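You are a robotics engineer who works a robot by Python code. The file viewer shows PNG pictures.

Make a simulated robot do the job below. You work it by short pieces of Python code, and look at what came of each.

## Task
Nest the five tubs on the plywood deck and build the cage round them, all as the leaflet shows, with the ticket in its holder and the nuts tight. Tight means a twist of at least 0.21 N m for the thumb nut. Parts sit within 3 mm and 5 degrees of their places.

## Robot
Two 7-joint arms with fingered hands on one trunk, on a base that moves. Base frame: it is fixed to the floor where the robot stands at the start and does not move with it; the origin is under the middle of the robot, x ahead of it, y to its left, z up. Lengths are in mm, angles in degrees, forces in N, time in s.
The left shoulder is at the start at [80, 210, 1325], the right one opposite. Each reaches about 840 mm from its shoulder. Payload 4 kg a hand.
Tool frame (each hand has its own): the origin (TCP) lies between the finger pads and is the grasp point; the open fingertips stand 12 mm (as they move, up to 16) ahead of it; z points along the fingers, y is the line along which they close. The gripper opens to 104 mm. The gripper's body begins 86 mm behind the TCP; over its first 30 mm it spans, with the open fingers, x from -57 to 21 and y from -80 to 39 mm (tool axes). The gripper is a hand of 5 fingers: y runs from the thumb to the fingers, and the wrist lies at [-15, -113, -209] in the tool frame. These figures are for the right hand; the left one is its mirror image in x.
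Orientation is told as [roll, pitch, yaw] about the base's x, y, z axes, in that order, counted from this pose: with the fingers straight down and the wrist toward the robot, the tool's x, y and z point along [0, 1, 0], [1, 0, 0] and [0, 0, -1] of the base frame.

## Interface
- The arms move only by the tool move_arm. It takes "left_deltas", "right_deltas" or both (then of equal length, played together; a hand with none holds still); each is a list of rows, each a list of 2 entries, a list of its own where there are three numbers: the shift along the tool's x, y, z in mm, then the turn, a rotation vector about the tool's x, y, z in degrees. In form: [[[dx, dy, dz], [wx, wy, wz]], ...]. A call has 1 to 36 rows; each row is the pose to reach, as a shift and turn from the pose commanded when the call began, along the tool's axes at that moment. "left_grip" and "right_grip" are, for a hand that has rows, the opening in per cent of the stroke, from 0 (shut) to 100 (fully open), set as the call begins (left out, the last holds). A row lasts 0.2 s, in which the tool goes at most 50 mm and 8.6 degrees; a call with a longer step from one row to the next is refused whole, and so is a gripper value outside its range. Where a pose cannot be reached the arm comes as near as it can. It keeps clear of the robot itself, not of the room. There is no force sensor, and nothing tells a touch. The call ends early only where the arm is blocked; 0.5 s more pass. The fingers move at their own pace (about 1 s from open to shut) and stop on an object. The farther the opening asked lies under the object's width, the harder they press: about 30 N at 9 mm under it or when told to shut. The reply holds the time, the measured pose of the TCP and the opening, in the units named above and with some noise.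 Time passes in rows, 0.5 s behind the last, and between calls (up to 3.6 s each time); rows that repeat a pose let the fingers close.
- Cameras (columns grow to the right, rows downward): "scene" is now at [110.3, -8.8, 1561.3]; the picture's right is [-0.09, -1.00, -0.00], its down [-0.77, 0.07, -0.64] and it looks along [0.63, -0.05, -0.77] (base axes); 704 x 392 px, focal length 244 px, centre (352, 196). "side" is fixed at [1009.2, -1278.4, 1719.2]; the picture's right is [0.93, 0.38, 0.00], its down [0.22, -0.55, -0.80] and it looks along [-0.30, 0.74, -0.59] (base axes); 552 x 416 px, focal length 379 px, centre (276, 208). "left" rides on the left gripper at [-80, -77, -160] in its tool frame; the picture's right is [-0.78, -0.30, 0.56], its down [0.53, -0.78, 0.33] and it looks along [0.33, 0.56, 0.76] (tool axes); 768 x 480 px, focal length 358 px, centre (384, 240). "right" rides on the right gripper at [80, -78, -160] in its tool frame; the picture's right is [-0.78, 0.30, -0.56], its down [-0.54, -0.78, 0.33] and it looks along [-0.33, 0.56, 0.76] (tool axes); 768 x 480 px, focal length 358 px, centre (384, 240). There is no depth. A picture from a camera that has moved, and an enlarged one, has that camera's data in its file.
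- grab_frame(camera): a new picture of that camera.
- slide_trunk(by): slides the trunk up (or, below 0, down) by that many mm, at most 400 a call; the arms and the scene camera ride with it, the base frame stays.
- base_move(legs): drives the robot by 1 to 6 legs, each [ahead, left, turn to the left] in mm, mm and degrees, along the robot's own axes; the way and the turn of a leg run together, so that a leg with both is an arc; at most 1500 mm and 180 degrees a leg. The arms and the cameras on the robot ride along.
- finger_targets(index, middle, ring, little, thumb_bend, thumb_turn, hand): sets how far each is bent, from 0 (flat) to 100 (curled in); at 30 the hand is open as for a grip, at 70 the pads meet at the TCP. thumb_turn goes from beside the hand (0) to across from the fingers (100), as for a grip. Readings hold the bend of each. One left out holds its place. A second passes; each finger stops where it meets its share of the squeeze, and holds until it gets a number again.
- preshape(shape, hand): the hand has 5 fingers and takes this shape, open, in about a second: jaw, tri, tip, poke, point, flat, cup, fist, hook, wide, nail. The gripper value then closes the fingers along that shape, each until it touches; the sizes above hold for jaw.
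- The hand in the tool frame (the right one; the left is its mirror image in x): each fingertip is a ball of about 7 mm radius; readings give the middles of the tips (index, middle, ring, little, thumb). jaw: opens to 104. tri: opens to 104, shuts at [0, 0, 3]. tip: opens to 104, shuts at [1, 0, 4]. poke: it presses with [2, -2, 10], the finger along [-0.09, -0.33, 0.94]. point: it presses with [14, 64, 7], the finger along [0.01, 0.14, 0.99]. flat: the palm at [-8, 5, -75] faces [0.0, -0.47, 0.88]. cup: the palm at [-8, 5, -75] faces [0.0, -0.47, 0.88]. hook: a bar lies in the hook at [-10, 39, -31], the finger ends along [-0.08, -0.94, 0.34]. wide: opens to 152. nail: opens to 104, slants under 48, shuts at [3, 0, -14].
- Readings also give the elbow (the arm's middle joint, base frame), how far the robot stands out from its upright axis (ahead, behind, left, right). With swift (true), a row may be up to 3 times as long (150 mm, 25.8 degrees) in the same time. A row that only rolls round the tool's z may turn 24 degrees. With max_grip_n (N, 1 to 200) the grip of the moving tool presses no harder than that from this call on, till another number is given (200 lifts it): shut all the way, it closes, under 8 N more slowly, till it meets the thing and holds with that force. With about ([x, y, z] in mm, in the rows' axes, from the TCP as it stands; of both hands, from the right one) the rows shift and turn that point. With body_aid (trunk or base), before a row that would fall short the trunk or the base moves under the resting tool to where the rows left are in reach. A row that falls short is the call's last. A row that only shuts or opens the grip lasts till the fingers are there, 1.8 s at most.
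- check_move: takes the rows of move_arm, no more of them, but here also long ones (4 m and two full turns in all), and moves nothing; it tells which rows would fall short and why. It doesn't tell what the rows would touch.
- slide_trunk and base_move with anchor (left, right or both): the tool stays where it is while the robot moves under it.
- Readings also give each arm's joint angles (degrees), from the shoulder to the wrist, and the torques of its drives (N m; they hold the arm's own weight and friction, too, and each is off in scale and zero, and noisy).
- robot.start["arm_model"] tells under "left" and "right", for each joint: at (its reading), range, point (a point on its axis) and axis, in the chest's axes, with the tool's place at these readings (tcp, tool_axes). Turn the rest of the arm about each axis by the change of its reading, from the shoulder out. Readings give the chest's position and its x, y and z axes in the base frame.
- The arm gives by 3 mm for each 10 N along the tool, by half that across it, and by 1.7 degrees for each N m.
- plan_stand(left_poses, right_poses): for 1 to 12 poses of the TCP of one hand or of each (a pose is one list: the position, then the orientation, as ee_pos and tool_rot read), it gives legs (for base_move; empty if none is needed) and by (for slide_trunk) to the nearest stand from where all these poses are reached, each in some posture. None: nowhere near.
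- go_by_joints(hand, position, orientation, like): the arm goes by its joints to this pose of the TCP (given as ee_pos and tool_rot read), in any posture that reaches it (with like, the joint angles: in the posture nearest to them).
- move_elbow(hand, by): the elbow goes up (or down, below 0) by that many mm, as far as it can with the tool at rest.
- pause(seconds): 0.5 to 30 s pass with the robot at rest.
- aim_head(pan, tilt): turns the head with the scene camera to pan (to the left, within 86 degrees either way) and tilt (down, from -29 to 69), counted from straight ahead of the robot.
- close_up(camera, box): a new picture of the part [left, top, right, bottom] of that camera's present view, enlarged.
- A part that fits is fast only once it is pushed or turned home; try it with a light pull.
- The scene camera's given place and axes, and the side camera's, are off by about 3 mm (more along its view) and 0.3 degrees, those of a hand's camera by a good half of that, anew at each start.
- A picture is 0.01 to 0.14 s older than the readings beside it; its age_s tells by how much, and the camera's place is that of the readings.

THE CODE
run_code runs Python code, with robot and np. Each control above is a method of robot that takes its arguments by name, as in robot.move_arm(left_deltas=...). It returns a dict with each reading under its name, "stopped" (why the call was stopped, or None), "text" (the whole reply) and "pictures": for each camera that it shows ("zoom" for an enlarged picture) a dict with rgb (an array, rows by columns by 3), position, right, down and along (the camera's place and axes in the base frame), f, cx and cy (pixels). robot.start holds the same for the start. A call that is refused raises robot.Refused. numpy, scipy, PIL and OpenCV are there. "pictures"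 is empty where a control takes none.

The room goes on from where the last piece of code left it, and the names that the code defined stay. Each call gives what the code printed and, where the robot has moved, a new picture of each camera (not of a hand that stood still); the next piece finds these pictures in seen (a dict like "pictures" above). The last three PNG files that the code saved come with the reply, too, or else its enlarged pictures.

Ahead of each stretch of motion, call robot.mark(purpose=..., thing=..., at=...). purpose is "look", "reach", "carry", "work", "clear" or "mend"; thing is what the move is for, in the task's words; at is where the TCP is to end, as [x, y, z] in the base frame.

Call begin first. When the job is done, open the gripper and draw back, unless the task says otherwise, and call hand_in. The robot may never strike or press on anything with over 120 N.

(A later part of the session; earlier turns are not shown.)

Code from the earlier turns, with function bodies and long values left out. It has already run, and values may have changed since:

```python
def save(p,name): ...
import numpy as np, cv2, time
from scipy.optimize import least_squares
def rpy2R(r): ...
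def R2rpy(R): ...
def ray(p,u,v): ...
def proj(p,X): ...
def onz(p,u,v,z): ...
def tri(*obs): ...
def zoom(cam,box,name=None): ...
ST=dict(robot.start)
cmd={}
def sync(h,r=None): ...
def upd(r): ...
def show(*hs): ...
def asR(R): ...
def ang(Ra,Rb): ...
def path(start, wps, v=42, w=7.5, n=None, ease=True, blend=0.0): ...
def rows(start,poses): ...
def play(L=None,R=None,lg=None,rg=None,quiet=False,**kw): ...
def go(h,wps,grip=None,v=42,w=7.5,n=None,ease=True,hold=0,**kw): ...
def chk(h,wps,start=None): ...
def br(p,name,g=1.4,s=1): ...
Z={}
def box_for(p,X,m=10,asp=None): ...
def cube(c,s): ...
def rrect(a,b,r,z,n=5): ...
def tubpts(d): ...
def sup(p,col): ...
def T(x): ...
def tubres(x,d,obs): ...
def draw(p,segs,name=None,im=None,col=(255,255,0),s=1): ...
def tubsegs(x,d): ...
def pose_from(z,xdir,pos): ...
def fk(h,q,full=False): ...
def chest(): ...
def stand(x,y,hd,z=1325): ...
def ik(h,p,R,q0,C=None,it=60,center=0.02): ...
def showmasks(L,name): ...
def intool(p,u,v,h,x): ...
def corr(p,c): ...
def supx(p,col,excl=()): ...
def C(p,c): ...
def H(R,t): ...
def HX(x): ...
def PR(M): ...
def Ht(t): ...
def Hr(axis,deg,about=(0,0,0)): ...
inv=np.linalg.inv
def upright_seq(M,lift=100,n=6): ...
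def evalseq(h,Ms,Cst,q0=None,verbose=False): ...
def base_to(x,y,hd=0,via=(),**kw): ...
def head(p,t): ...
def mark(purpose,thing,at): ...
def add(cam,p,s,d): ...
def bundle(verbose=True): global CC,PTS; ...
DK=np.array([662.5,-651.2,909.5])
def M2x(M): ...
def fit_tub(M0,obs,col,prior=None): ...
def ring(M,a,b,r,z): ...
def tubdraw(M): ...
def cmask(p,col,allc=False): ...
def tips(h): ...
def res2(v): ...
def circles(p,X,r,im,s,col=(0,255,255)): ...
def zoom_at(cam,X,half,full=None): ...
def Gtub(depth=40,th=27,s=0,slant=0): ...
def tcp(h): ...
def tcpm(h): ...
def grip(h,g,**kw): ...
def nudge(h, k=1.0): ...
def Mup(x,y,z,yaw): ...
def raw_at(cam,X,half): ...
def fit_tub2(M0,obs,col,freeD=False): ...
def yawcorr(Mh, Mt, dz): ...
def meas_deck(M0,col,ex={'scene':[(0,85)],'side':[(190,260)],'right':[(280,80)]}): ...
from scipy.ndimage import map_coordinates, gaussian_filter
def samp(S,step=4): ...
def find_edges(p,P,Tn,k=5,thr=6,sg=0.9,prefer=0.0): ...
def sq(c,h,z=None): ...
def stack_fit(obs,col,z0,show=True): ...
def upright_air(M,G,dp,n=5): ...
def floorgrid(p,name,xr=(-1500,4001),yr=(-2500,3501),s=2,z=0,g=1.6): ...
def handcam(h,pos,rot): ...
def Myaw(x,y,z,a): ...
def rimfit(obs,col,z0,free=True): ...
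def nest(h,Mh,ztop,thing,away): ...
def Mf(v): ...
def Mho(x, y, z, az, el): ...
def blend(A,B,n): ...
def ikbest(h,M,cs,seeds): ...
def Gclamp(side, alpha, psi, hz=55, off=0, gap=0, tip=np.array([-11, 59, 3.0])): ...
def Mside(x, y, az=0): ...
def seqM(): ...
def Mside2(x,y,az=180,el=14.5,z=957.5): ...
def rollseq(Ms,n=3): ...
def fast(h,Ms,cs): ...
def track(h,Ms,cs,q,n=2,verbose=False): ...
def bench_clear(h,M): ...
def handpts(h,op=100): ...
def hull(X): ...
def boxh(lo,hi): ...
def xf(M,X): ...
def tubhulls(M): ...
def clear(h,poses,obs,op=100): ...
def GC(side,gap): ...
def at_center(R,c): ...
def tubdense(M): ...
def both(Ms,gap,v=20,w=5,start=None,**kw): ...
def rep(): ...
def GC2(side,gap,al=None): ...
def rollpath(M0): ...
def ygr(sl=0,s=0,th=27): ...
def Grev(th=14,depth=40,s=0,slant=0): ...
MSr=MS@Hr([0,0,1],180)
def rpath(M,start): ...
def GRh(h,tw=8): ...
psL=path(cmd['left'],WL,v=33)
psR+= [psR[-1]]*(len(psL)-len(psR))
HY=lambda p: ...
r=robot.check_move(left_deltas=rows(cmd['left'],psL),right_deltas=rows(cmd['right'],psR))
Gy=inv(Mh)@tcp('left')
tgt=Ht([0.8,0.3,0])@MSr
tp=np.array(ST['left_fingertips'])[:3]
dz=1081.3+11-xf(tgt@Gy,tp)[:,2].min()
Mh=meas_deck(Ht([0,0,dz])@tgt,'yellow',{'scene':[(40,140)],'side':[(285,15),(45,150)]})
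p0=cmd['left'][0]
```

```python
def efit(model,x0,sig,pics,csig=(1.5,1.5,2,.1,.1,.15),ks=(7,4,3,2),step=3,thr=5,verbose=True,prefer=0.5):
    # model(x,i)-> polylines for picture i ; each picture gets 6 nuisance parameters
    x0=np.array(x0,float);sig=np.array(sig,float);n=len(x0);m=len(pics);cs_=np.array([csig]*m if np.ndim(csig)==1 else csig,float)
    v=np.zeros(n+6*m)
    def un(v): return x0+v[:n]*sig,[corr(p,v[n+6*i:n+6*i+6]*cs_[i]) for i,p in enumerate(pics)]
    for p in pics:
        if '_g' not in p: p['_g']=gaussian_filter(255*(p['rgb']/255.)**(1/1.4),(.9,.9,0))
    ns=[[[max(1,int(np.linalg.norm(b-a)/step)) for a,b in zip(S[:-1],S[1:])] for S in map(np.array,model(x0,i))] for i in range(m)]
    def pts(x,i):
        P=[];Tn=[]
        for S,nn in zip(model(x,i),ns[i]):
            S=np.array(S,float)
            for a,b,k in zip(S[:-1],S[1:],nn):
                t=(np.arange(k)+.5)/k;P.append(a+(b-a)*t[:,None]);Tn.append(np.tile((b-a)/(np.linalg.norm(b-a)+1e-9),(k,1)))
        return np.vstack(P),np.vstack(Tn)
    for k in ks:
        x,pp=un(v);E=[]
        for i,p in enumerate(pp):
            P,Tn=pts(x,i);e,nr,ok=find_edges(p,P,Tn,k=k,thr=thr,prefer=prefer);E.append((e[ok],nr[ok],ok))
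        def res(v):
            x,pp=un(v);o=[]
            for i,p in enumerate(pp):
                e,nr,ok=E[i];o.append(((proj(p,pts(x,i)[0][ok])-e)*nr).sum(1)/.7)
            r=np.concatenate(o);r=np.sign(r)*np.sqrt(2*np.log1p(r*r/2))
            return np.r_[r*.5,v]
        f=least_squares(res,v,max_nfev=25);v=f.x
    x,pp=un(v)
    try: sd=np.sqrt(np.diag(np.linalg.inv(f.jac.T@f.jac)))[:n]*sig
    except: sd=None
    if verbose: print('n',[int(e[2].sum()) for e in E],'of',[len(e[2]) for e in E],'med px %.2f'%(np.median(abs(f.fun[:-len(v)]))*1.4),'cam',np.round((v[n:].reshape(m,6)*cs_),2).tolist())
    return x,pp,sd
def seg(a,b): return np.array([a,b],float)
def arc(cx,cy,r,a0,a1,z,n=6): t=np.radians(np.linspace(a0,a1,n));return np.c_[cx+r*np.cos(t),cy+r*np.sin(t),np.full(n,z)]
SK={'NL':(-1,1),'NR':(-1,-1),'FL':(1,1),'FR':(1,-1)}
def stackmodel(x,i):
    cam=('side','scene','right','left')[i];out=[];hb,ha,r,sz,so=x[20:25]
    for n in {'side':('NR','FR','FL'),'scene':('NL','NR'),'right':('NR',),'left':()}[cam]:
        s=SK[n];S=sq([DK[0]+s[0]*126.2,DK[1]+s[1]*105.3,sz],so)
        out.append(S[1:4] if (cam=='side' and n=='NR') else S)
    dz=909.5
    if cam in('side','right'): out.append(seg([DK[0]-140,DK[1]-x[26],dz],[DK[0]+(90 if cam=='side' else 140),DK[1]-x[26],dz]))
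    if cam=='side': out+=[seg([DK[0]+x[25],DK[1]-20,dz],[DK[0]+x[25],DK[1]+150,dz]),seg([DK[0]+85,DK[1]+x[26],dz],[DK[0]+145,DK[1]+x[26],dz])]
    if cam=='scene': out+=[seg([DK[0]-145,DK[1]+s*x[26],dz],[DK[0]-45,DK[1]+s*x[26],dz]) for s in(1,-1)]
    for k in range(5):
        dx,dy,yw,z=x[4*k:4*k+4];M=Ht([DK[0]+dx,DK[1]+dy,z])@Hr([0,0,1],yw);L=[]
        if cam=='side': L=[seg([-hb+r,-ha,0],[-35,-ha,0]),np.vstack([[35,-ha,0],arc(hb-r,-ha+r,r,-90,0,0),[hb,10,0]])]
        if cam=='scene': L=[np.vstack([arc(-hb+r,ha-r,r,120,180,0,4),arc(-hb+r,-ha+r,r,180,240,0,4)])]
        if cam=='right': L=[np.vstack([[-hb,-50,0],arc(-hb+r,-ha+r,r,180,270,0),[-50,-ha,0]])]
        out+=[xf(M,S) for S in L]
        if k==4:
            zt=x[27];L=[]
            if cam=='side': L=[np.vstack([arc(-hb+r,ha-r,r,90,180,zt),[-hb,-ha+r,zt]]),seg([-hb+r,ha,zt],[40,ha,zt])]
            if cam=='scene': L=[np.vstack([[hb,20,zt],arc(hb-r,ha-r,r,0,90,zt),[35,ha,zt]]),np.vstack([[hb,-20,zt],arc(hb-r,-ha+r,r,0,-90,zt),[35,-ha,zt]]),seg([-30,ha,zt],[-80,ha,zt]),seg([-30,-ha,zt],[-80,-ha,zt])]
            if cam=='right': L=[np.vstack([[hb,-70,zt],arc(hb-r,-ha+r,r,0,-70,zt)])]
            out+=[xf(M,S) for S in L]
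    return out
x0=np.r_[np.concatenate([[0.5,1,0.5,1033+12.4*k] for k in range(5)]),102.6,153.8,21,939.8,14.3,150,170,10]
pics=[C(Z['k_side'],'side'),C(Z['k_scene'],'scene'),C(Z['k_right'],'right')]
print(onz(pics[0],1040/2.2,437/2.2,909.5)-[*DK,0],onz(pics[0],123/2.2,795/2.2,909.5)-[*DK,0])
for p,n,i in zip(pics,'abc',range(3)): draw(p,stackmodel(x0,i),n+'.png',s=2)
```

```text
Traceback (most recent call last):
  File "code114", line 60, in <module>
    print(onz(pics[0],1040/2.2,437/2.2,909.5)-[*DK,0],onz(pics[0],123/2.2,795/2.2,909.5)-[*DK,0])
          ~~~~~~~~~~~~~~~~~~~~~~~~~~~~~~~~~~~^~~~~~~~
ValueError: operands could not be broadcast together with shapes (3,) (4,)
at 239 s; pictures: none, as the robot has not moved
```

```python
print(DK)
d0=np.array([DK[0],DK[1],0])
print(onz(pics[0],1040/2.2,437/2.2,909.5)-d0,onz(pics[0],123/2.2,795/2.2,909.5)-d0)
c=onz(pics[0],1040/2.2,437/2.2,909.5)-d0;x0[25:27]=c[:2]
sig=np.r_[np.tile([3,3,1.5,1.5],5),1.5,1.5,2,1,.7,3,3,2]
x,pp,sd=efit(stackmodel,x0,sig,pics,ks=(4,3,2,2))
print(x[:20].reshape(5,4).round(2).tolist(),x[20:]);print(sd.round(2).tolist())
for p,n,i in zip(pp,'abc',range(3)): draw(p,stackmodel(x,i),n+'.png',s=2)
```

```text
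[ 662.5 -651.2  909.5]
[149.  175.9 909.5] [-146.8 -176.   909.5]
n [625, 599, 238] of [815, 794, 389] med px 0.12 cam [[1.66, 0.87, 1.02, 0.06, -0.01, 0.02], [0.21, -0.85, 1.52, -0.1, 0.02, 0.04], [-0.97, 0.71, -0.86, 0.01, 0.09, 0.0]]
[[1.61, 0.67, 0.43, 1031.58], [2.01, 0.8, 0.43, 1044.15], [1.97, 0.79, 0.47, 1057.62], [1.76, 0.32, 0.32, 1072.79], [1.97, 0.55, 0.44, 1084.35]] [103.5 152.2  19.2 940.3  13.3 151.4 174.    9.2]
[0.25, 0.32, 0.1, 0.52, 0.24, 0.31, 0.09, 0.5, 0.25, 0.31, 0.09, 0.5, 0.25, 0.32, 0.09, 0.49, 0.25, 0.27, 0.08, 0.46, 0.21, 0.25, 0.33, 0.59, 0.13, 0.4, 0.23, 0.68]
at 239 s; pictures: a.png, b.png, c.png
```

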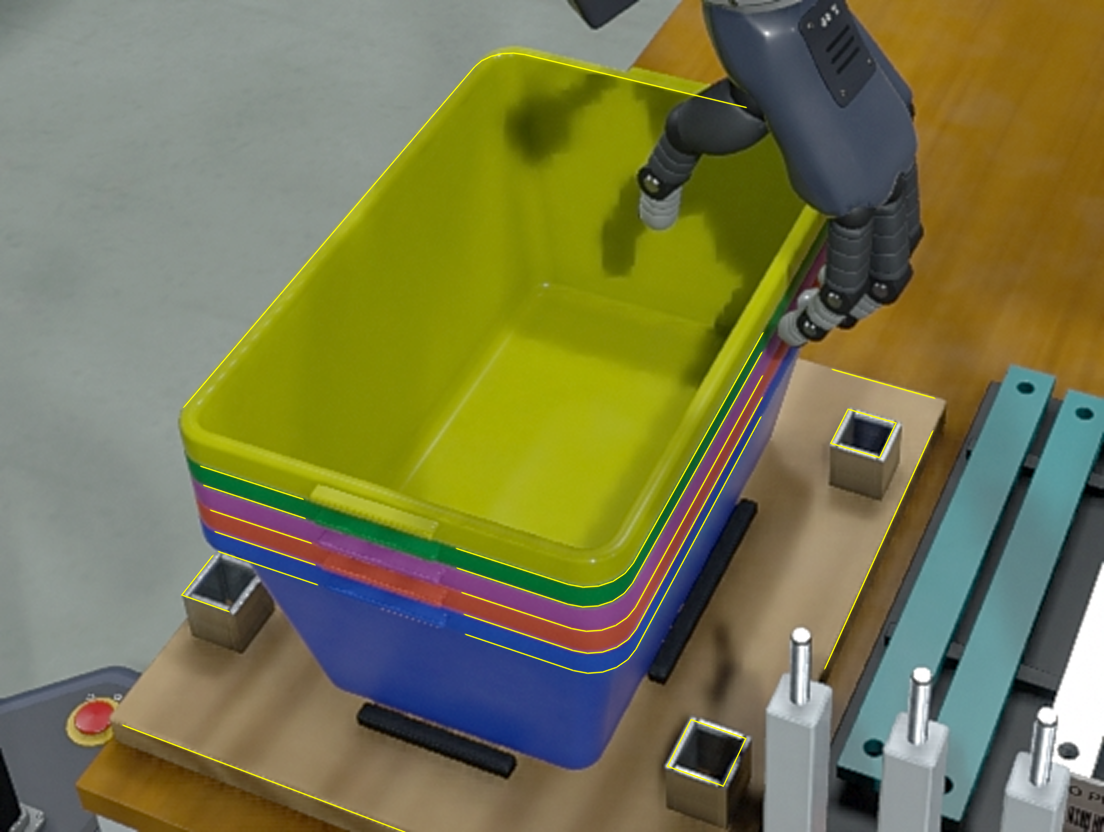

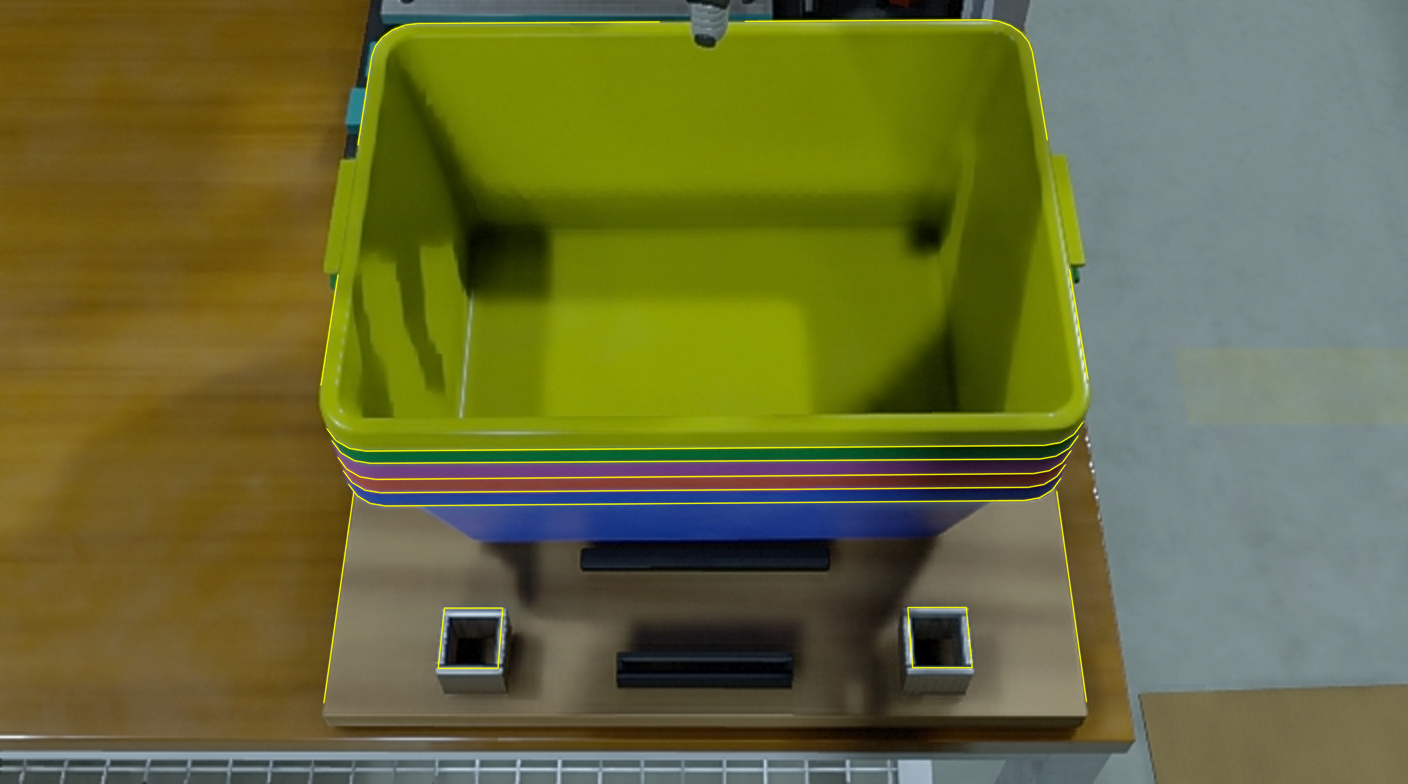

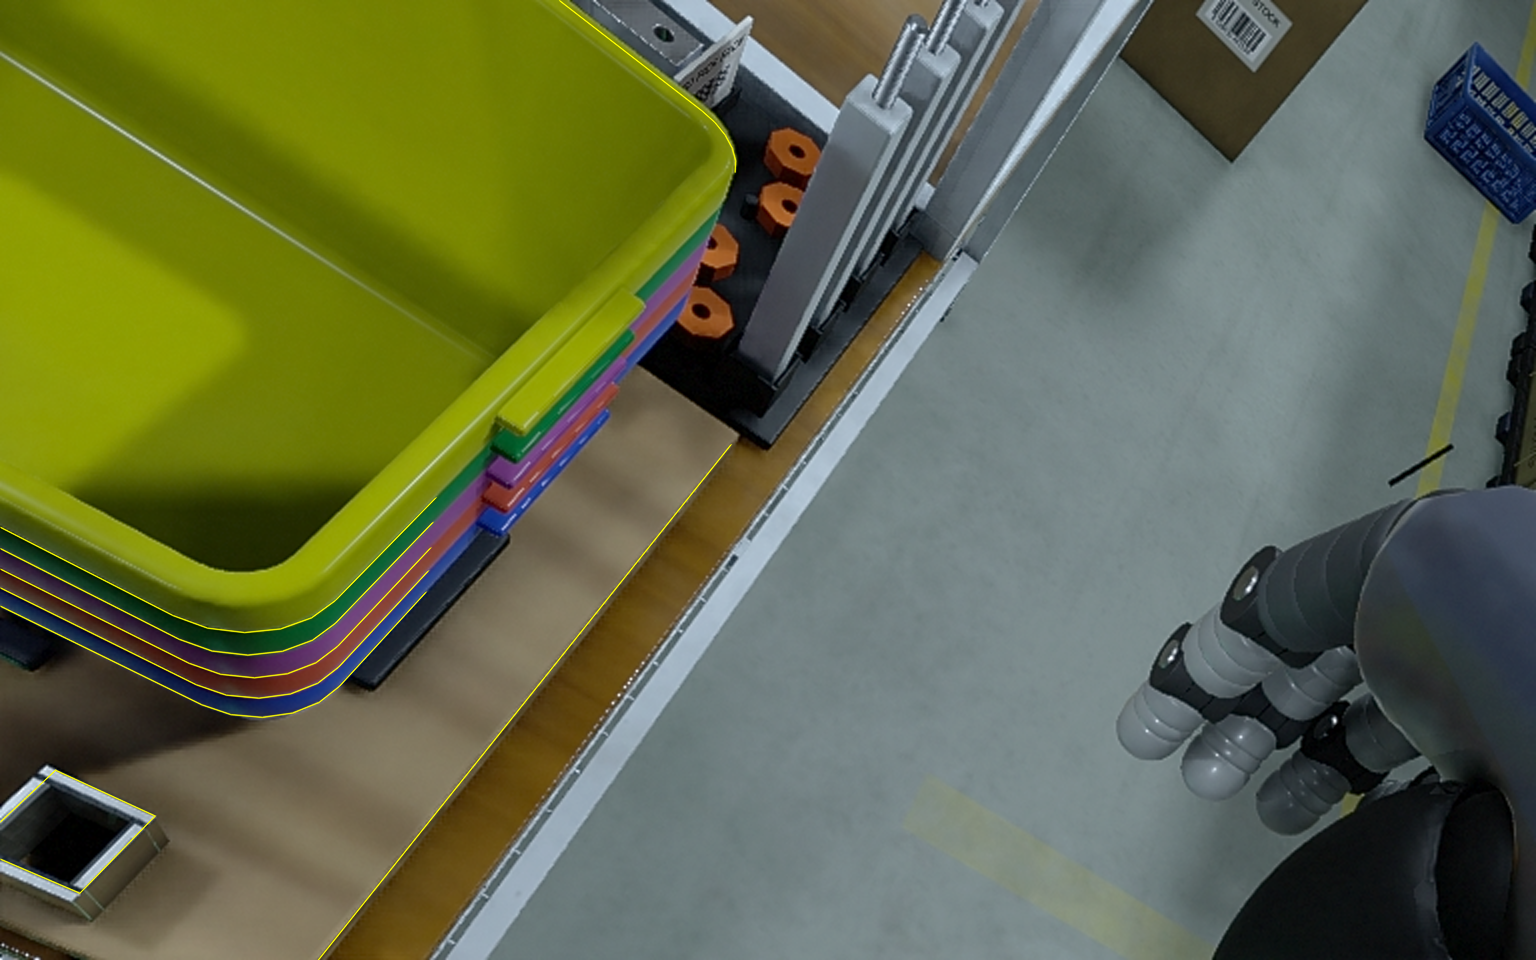

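```python
Z['f_side']=raw_at('side',[690,-735,912],75);Z['f_scene']=raw_at('scene',[560,-651,912],75);Z['f_side2']=raw_at('side',[760,-640,915],80)
def rect(c,hx,hy,z): return np.array([[c[0]+a*hx,c[1]+b*hy,z] for a,b in((1,1),(-1,1),(-1,-1),(1,-1),(1,1))])
pics=[C(Z['f_side'],'side'),C(Z['f_scene'],'scene'),C(Z['f_side2'],'side')]
for p,n in zip(pics,'abc'): br(p,n+'.png',1.6,2)
```

```text
at 239 s; pictures: a.png, b.png, c.png
```

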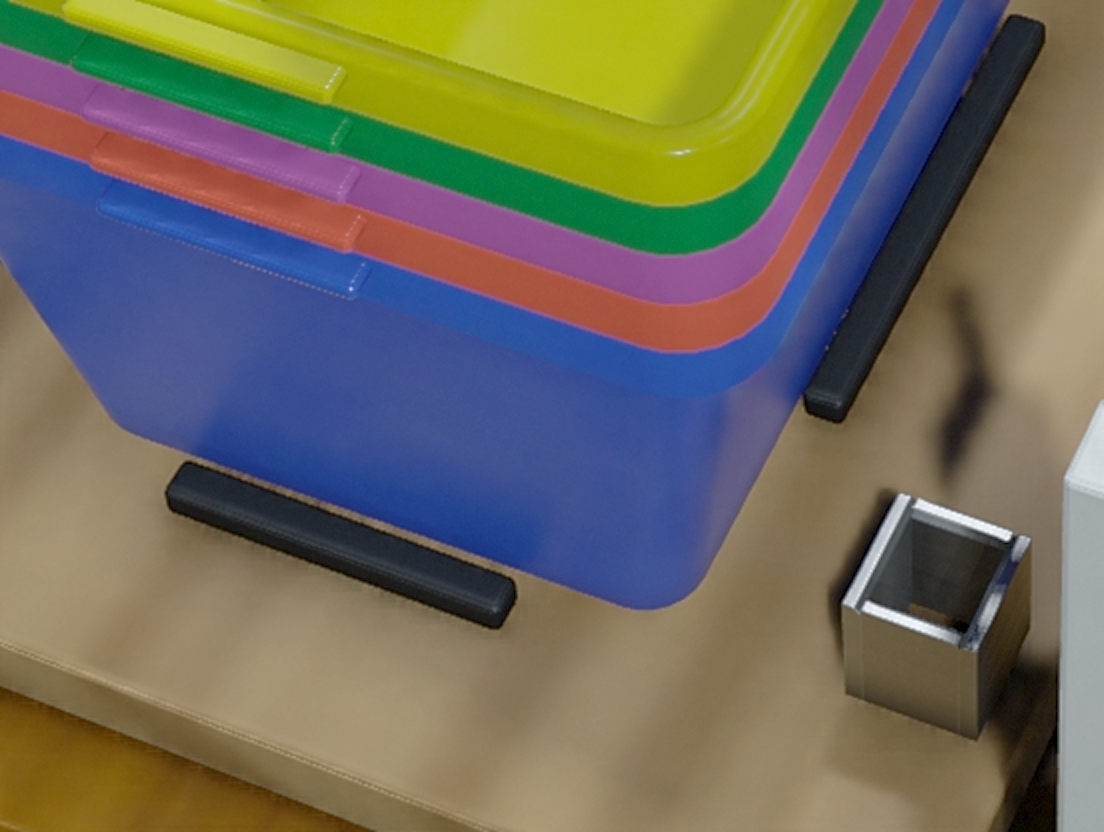

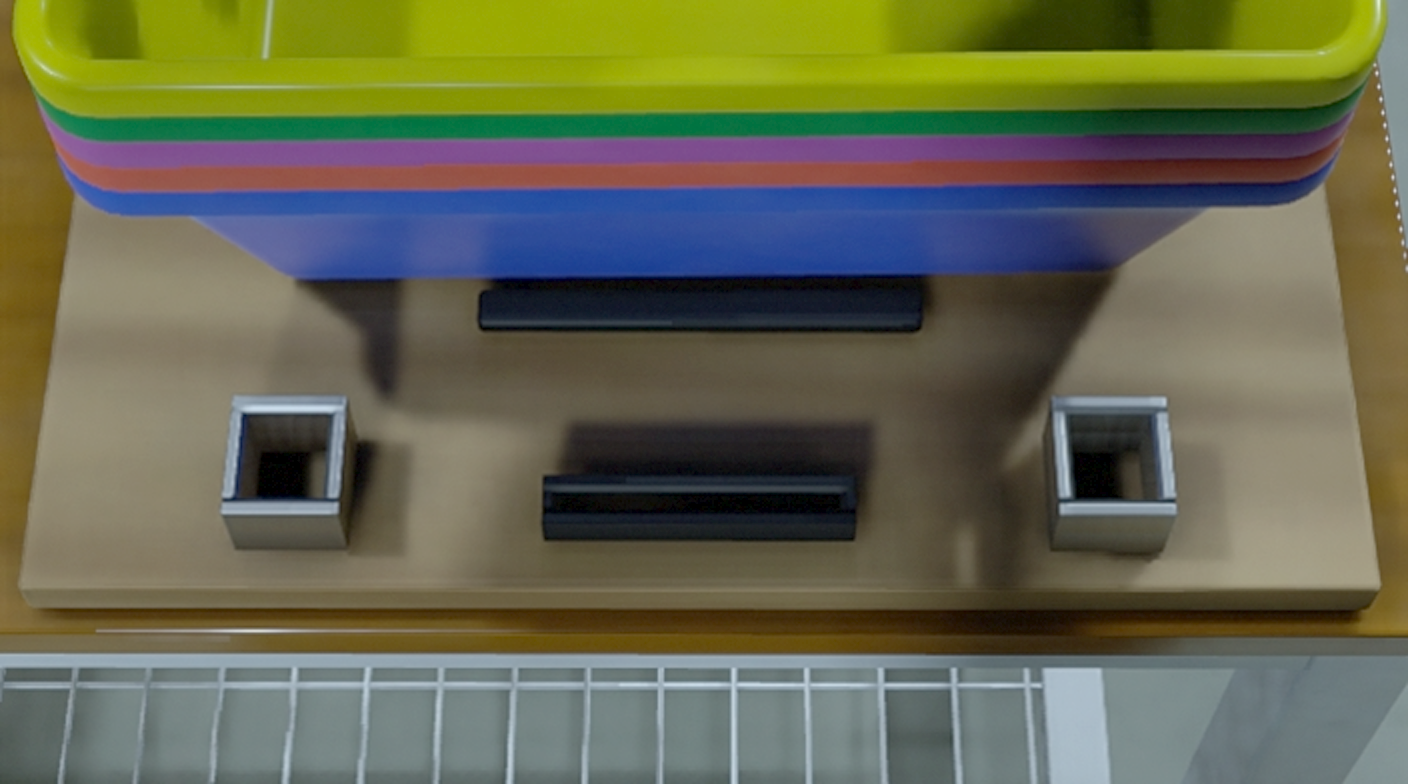

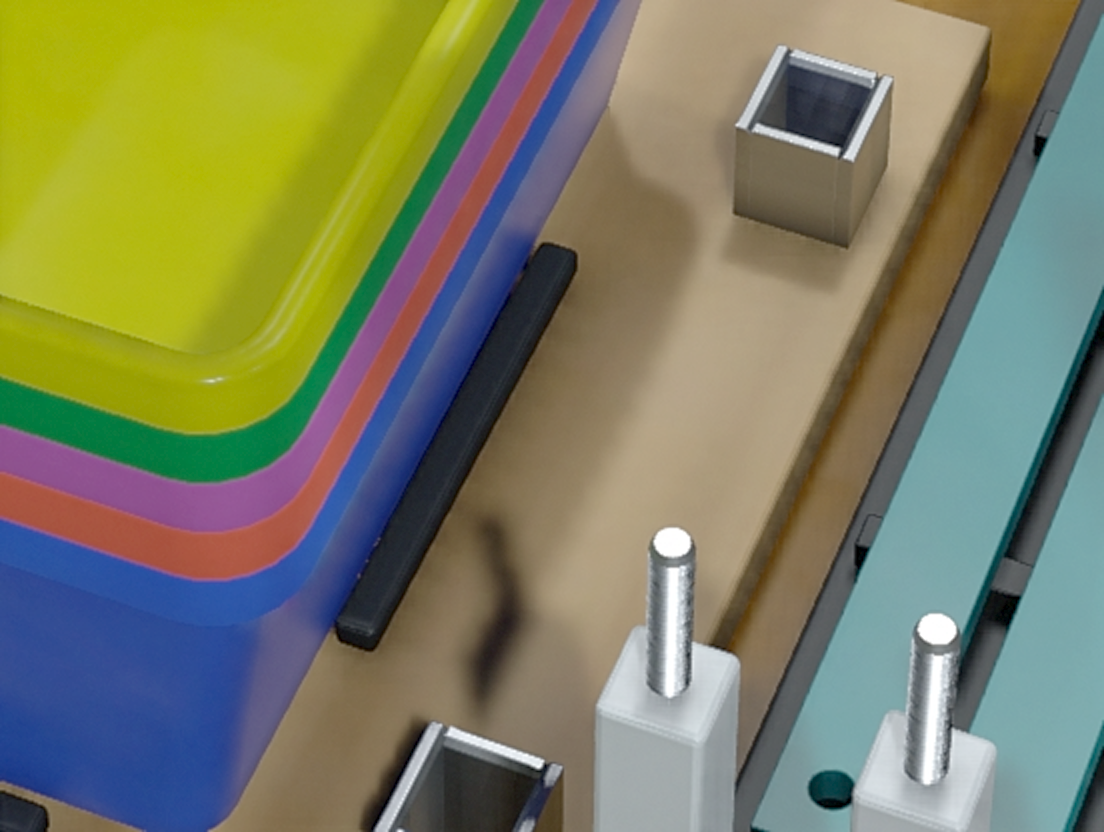

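```python
nudge('left',.5)
Rp=rpy2R([0,24,0]);tp=np.array([[-6,36.8,4],[11,37.8,4],[27.5,38,0]]);o=tp@Rp.T;print(o)
xc=DK[0]+103+7-o[:,0].min()
print(xc)
mark('work','tubs',[xc,-656,1054])
go('left',[([xc+12,-657,1095],Rp),([xc+9,-656,1054],Rp)],v=22)
print(tips('left').round(1).tolist())
go('left',[([xc-0.3,-656,1054],Rp)],n=3,ease=False);rep();print(tips('left').round(1).tolist())
Z['f_side_b']=raw_at('side',[690,-735,912],75);Z['f_scene_b']=raw_at('scene',[560,-651,912],75)
br(Z['f_side_b'],'a.png',1.6,2);br(Z['f_scene_b'],'b.png',1.6,2);br(raw_at('side',[765,-651,1065],75),'c.png',1.4,1.5)
```

```text
[[ 32.   -6.  -18.6]
 [ 32.9  11.  -19. ]
 [ 34.7  27.5 -15.5]]
740.5084737310555
left pos [751.7, -657.4, 1052.9] rot [0.1, 23.9, -0.3] w 60.5 | cmd [ 749.5 -656.  1054. ] [ 0. 24.  0.] q [0.4, 68.1, -83.5, 43.8, 60.4, -69.3, 47.0] elbow [531.4, -421.2, 1346.5]
[[783.6, -662.8, 1034.5], [784.7, -647.0, 1034.0], [786.4, -629.8, 1037.5], [792.6, -614.4, 1048.0], [714.8, -657.3, 1066.0]]
left pos [742.0, -656.7, 1054.4] rot [0.1, 23.9, -0.2] w 60.5 | cmd [ 740.2 -656.  1054. ] [ 0. 24.  0.] q [1.9, 67.5, -84.1, 47.3, 59.3, -70.2, 49.1] elbow [528.8, -412.6, 1341.9]
left [47.0, 46.0, 47.0, 46.0, 48.0, 99.0] [[-5.2, 36.7, 3.9], [10.6, 37.8, 3.9], [27.8, 37.8, 0.1]] defl [-0.7  1.5 -1.1]
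right [47.0, 46.0, 47.0, 47.0, 46.0, 99.0] [[6.1, 36.9, 4.1], [-11.0, 38.1, 3.6], [-26.8, 38.3, 0.0]] defl [-0.4 -0.1  0.1]
[[774.0, -662.0, 1036.0], [775.0, -646.2, 1035.5], [776.6, -629.0, 1039.0], [782.8, -613.7, 1049.5], [705.1, -656.7, 1067.5]]
at 242 s; pictures: scene, left, side, a.png, b.png, c.png
```

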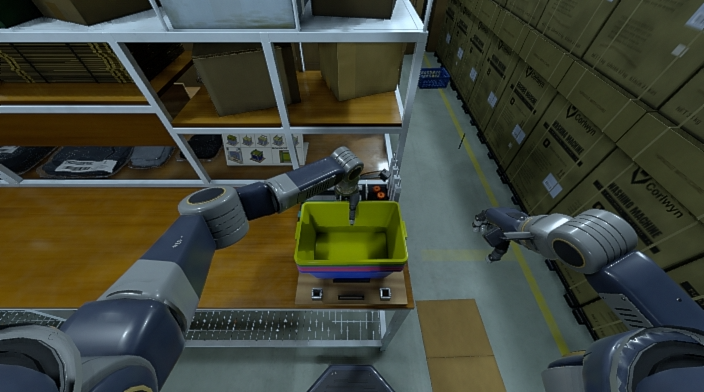

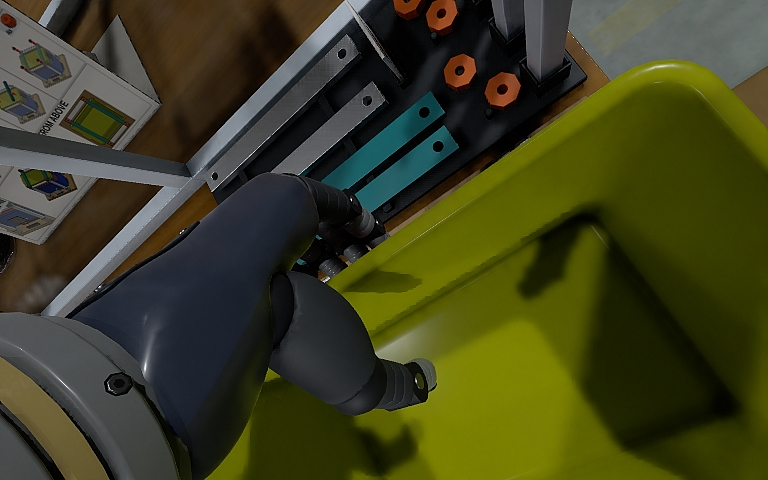

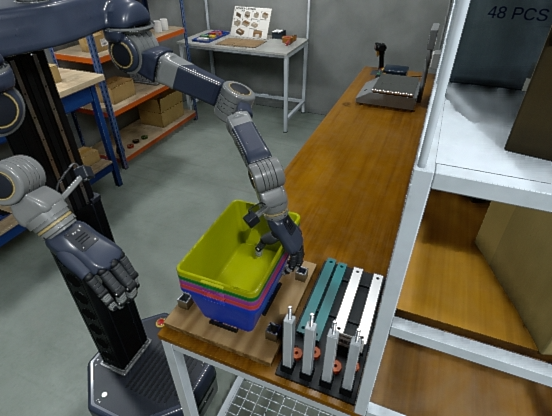

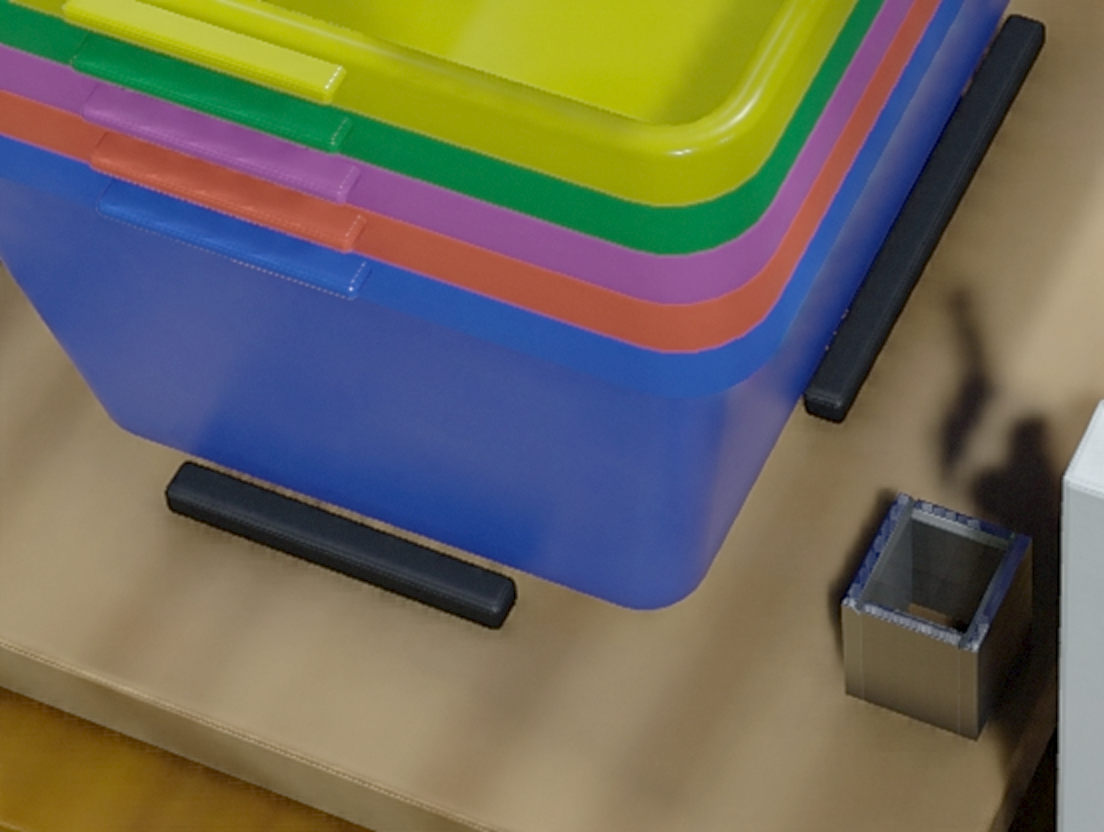

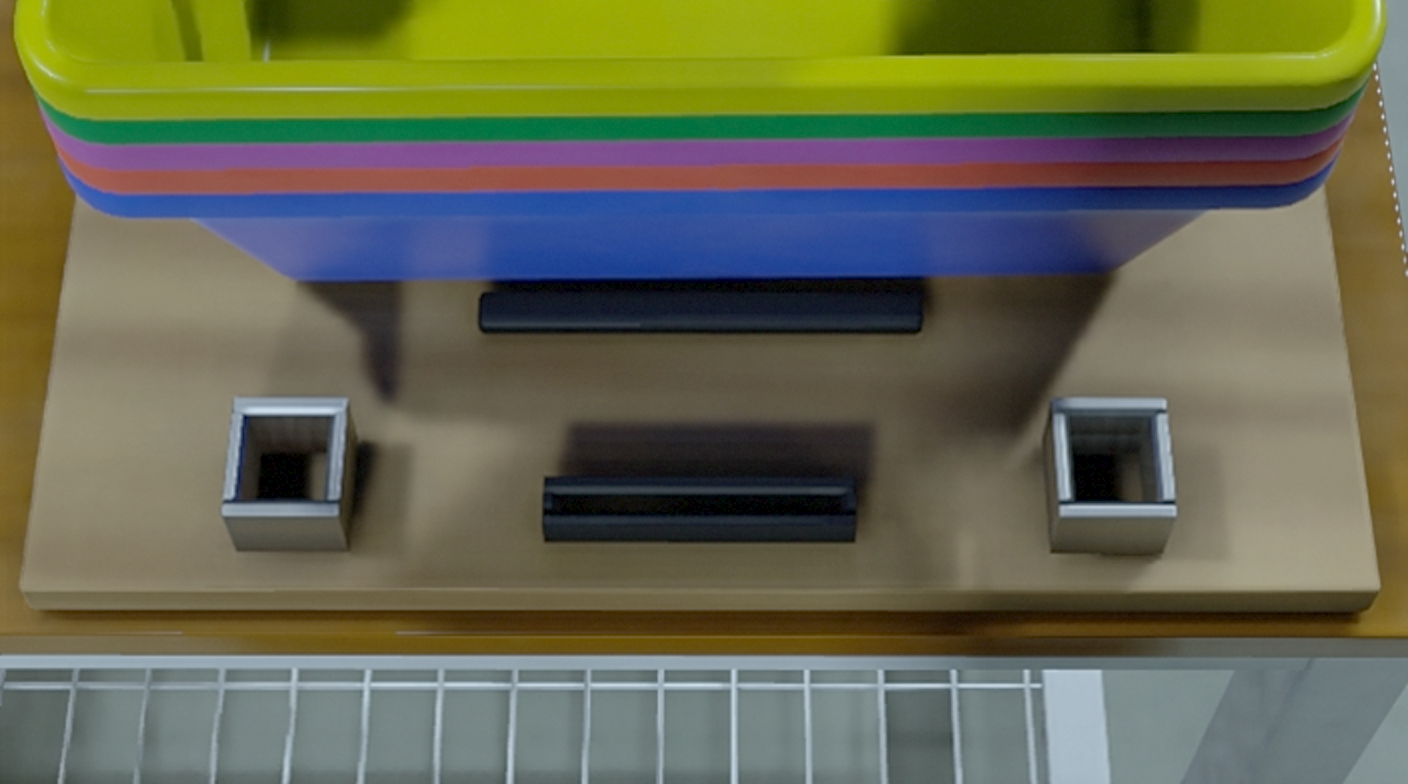

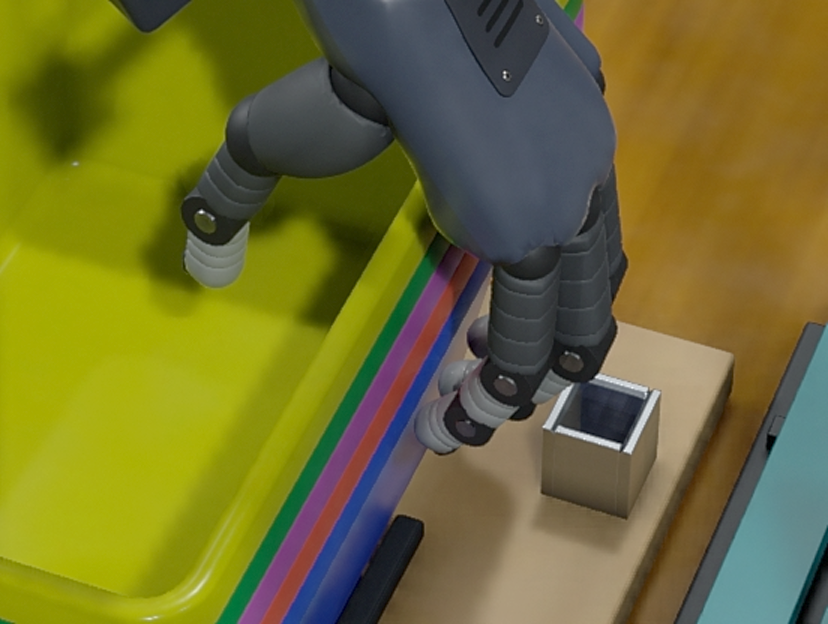

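```python
def shift(pa,pb,box):
    x0,y0,x1,y1=box;f=lambda p:cv2.GaussianBlur(p['rgb'].astype('float32'),(0,0),1)
    A,B=f(pa),f(pb);T_=A[y0:y1,x0:x1];m=25;r=cv2.matchTemplate(B[y0-m:y1+m,x0-m:x1+m],T_,cv2.TM_CCOEFF_NORMED);j,i=np.unravel_index(r.argmax(),r.shape)
    sx=.5*(r[j,i-1]-r[j,i+1])/(r[j,i-1]-2*r[j,i]+r[j,i+1]);sy=.5*(r[j-1,i]-r[j+1,i])/(r[j-1,i]-2*r[j,i]+r[j+1,i])
    return np.array([i-m+sx,j-m+sy])
def stackshift():
    p=raw_at('side',[690,-735,912],75);pa=Z['f_side']
    for box,z in(((290,270,375,325),910),((35,185,80,235),910),((290,70,390,190),1060)):
        s=shift(pa,p,box);c=((box[0]+box[2])/2,(box[1]+box[3])/2);print(z,(onz(pa,c[0]+s[0],c[1]+s[1],z)-onz(pa,*c,z)).round(2).tolist())
    return p
go('left',[(cmd['left'][0]+[-2.5,0,1],None)],n=2,ease=False);print(tips('left').round(1).tolist())
br(stackshift(),'a.png',1.6,2)
```

```text
left pos [739.4, -657.4, 1055.0] rot [0.1, 23.9, -0.3] w 60.8 | cmd [ 737.7 -656.  1055. ] [ 0. 24.  0.] q [2.5, 67.4, -84.2, 48.5, 59.1, -70.5, 49.6] elbow [528.6, -409.6, 1342.3]
[[771.3, -662.8, 1036.6], [772.4, -647.0, 1036.1], [774.1, -629.8, 1039.6], [780.3, -614.4, 1050.1], [702.5, -657.3, 1068.1]]
910 [0.0, -0.0, 0.0]
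910 [0.0, 0.01, 0.0]
1060 [-0.0, -0.01, 0.0]
at 242 s; pictures: scene, side, a.png
```

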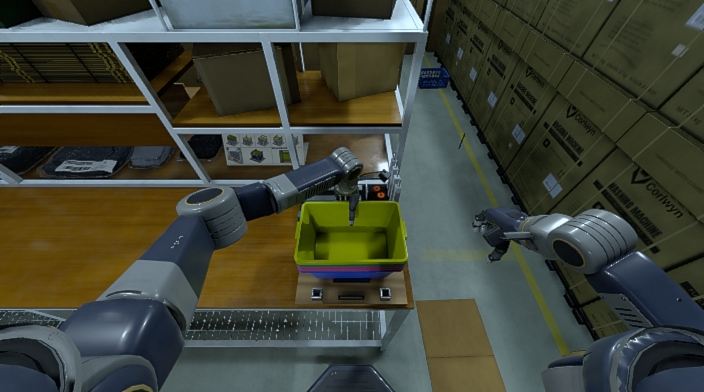

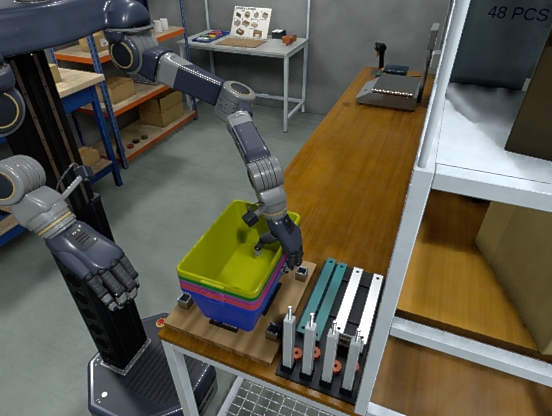

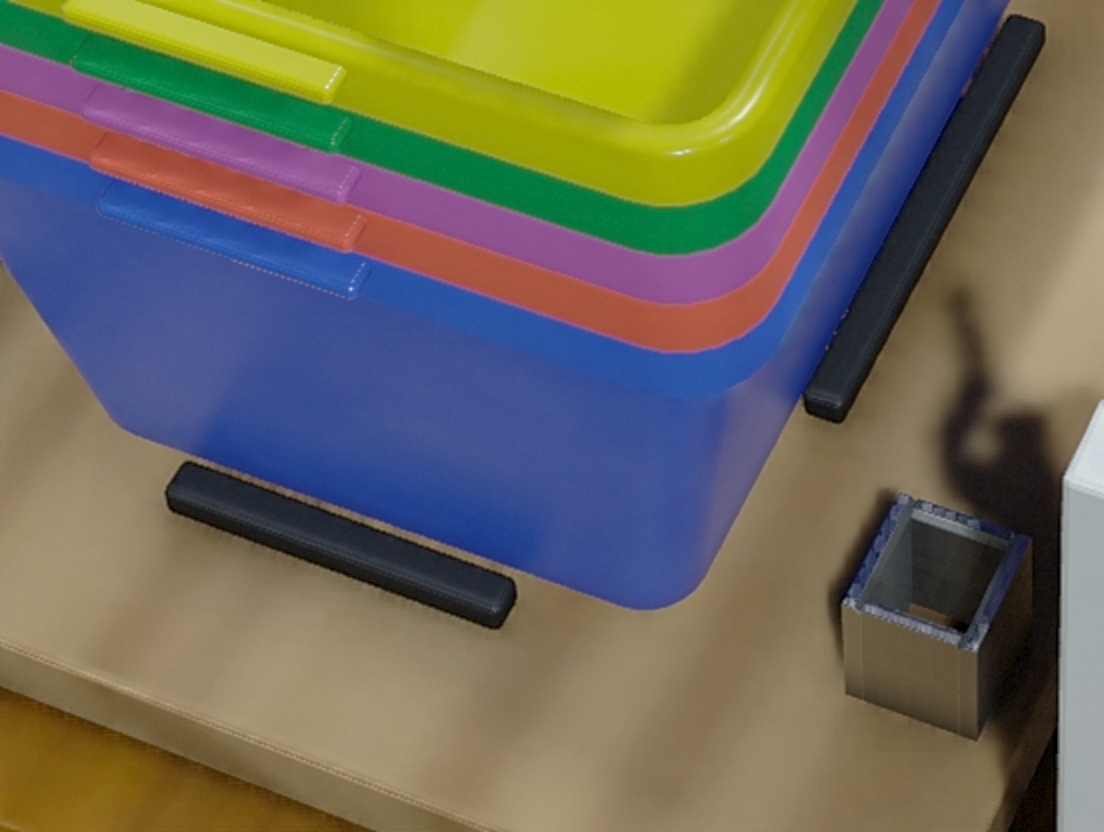

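```python
p=raw_at('side',[770,-651,1045],60);im=draw(C(p,'side'),[t+7*np.c_[np.cos(np.linspace(0,6.3,20)),np.sin(np.linspace(0,6.3,20))]@np.array([p['right'],p['down']]) for t in tips('left')],'b.png',s=1.5)
go('left',[(cmd['left'][0]+[-2.2,0,0.5],None)],n=2,ease=False);print(tips('left').round(1).tolist(),ST['left_joint torques'])
stackshift();br(raw_at('side',[770,-651,1045],60),'c.png',1.3,1.5)
```

```text
left pos [738.1, -656.1, 1055.2] rot [0.1, 23.9, -0.2] w 61.0 | cmd [ 735.5 -656.  1055.5] [ 0. 24.  0.] q [2.8, 67.4, -84.3, 49.3, 58.8, -70.7, 50.1] elbow [529.3, -411.5, 1341.9]
[[771.6, -661.8, 1035.8], [771.1, -645.6, 1036.3], [772.7, -628.4, 1039.8], [778.9, -613.1, 1050.3], [701.2, -656.1, 1068.3]] [-0.87, 14.65, 2.52, 3.07, 0.02, 0.08, -0.04]
910 [-0.09, -0.01, 0.0]
910 [-0.05, -0.09, 0.0]
1060 [-0.12, -0.04, 0.0]
at 244 s; pictures: scene, side, b.png, c.png
```

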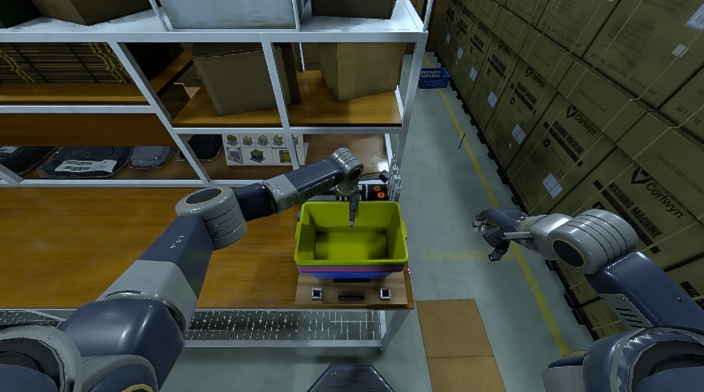

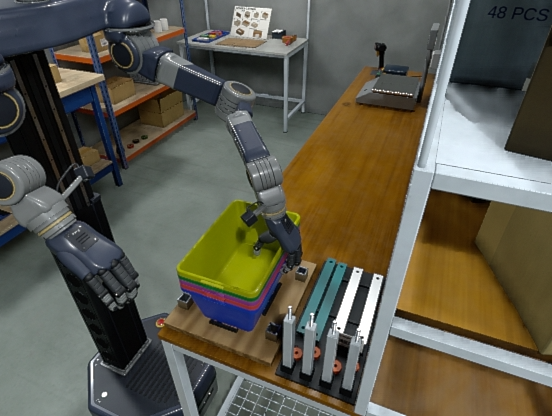

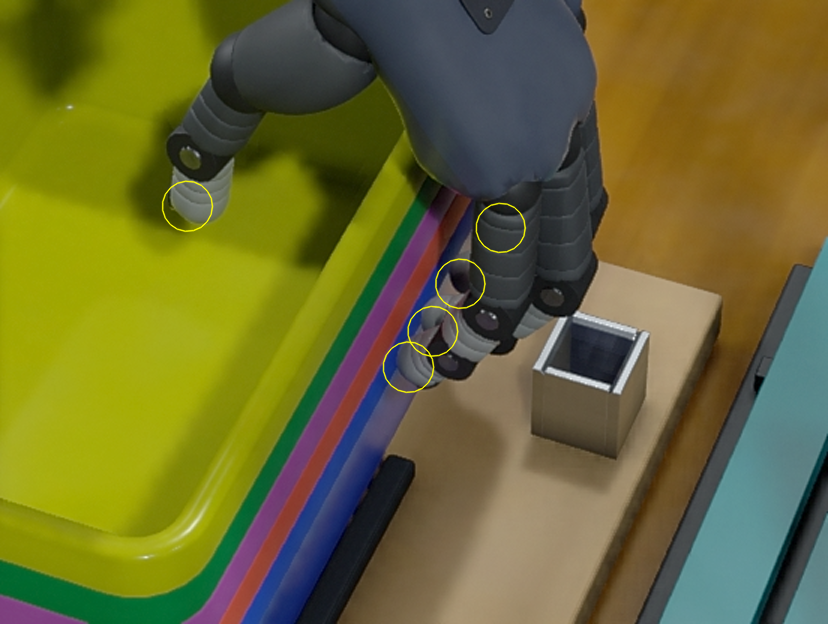

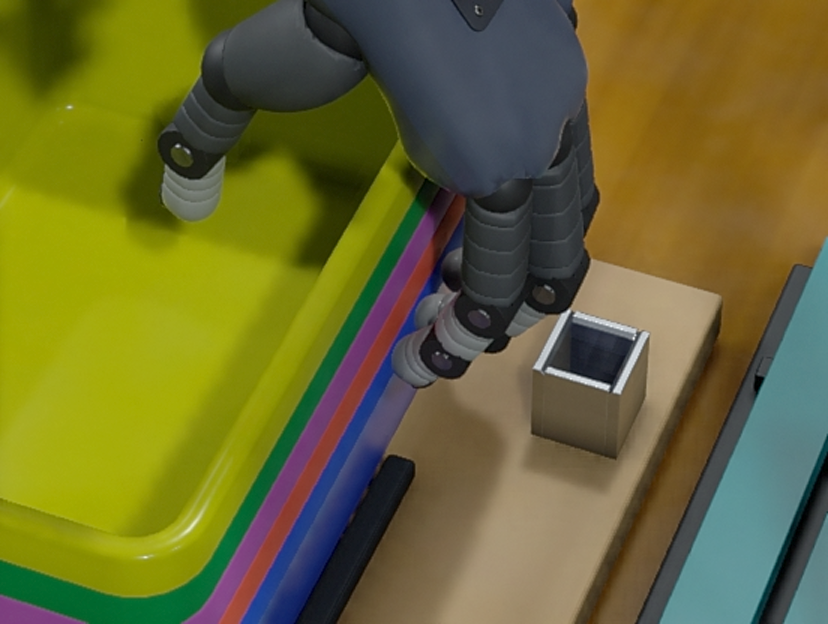

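```python
go('left',[(cmd['left'][0]+[-2.7,0,0],None)],n=2,ease=False);print(tips('left').round(1).tolist(),ST['left_joint torques'])
br(stackshift(),'a.png',1.6,2)
```

```text
left pos [734.8, -656.0, 1056.5] rot [0.0, 23.8, -0.3] w 61.3 | cmd [ 732.8 -656.  1055.5] [ 0. 24.  0.] q [3.4, 67.2, -84.5, 50.6, 58.4, -71.0, 50.8] elbow [528.6, -406.5, 1341.8]
[[768.3, -662.6, 1037.3], [767.9, -645.6, 1037.7], [769.5, -628.4, 1041.2], [775.7, -613.0, 1051.6], [697.9, -655.9, 1069.5]] [-0.9, 14.13, 3.1, 3.06, 0.2, -0.3, -0.1]
910 [-1.72, 0.01, 0.0]
910 [-1.51, -0.08, 0.0]
1060 [-1.71, 0.13, 0.0]
at 245 s; pictures: scene, side, a.png
```

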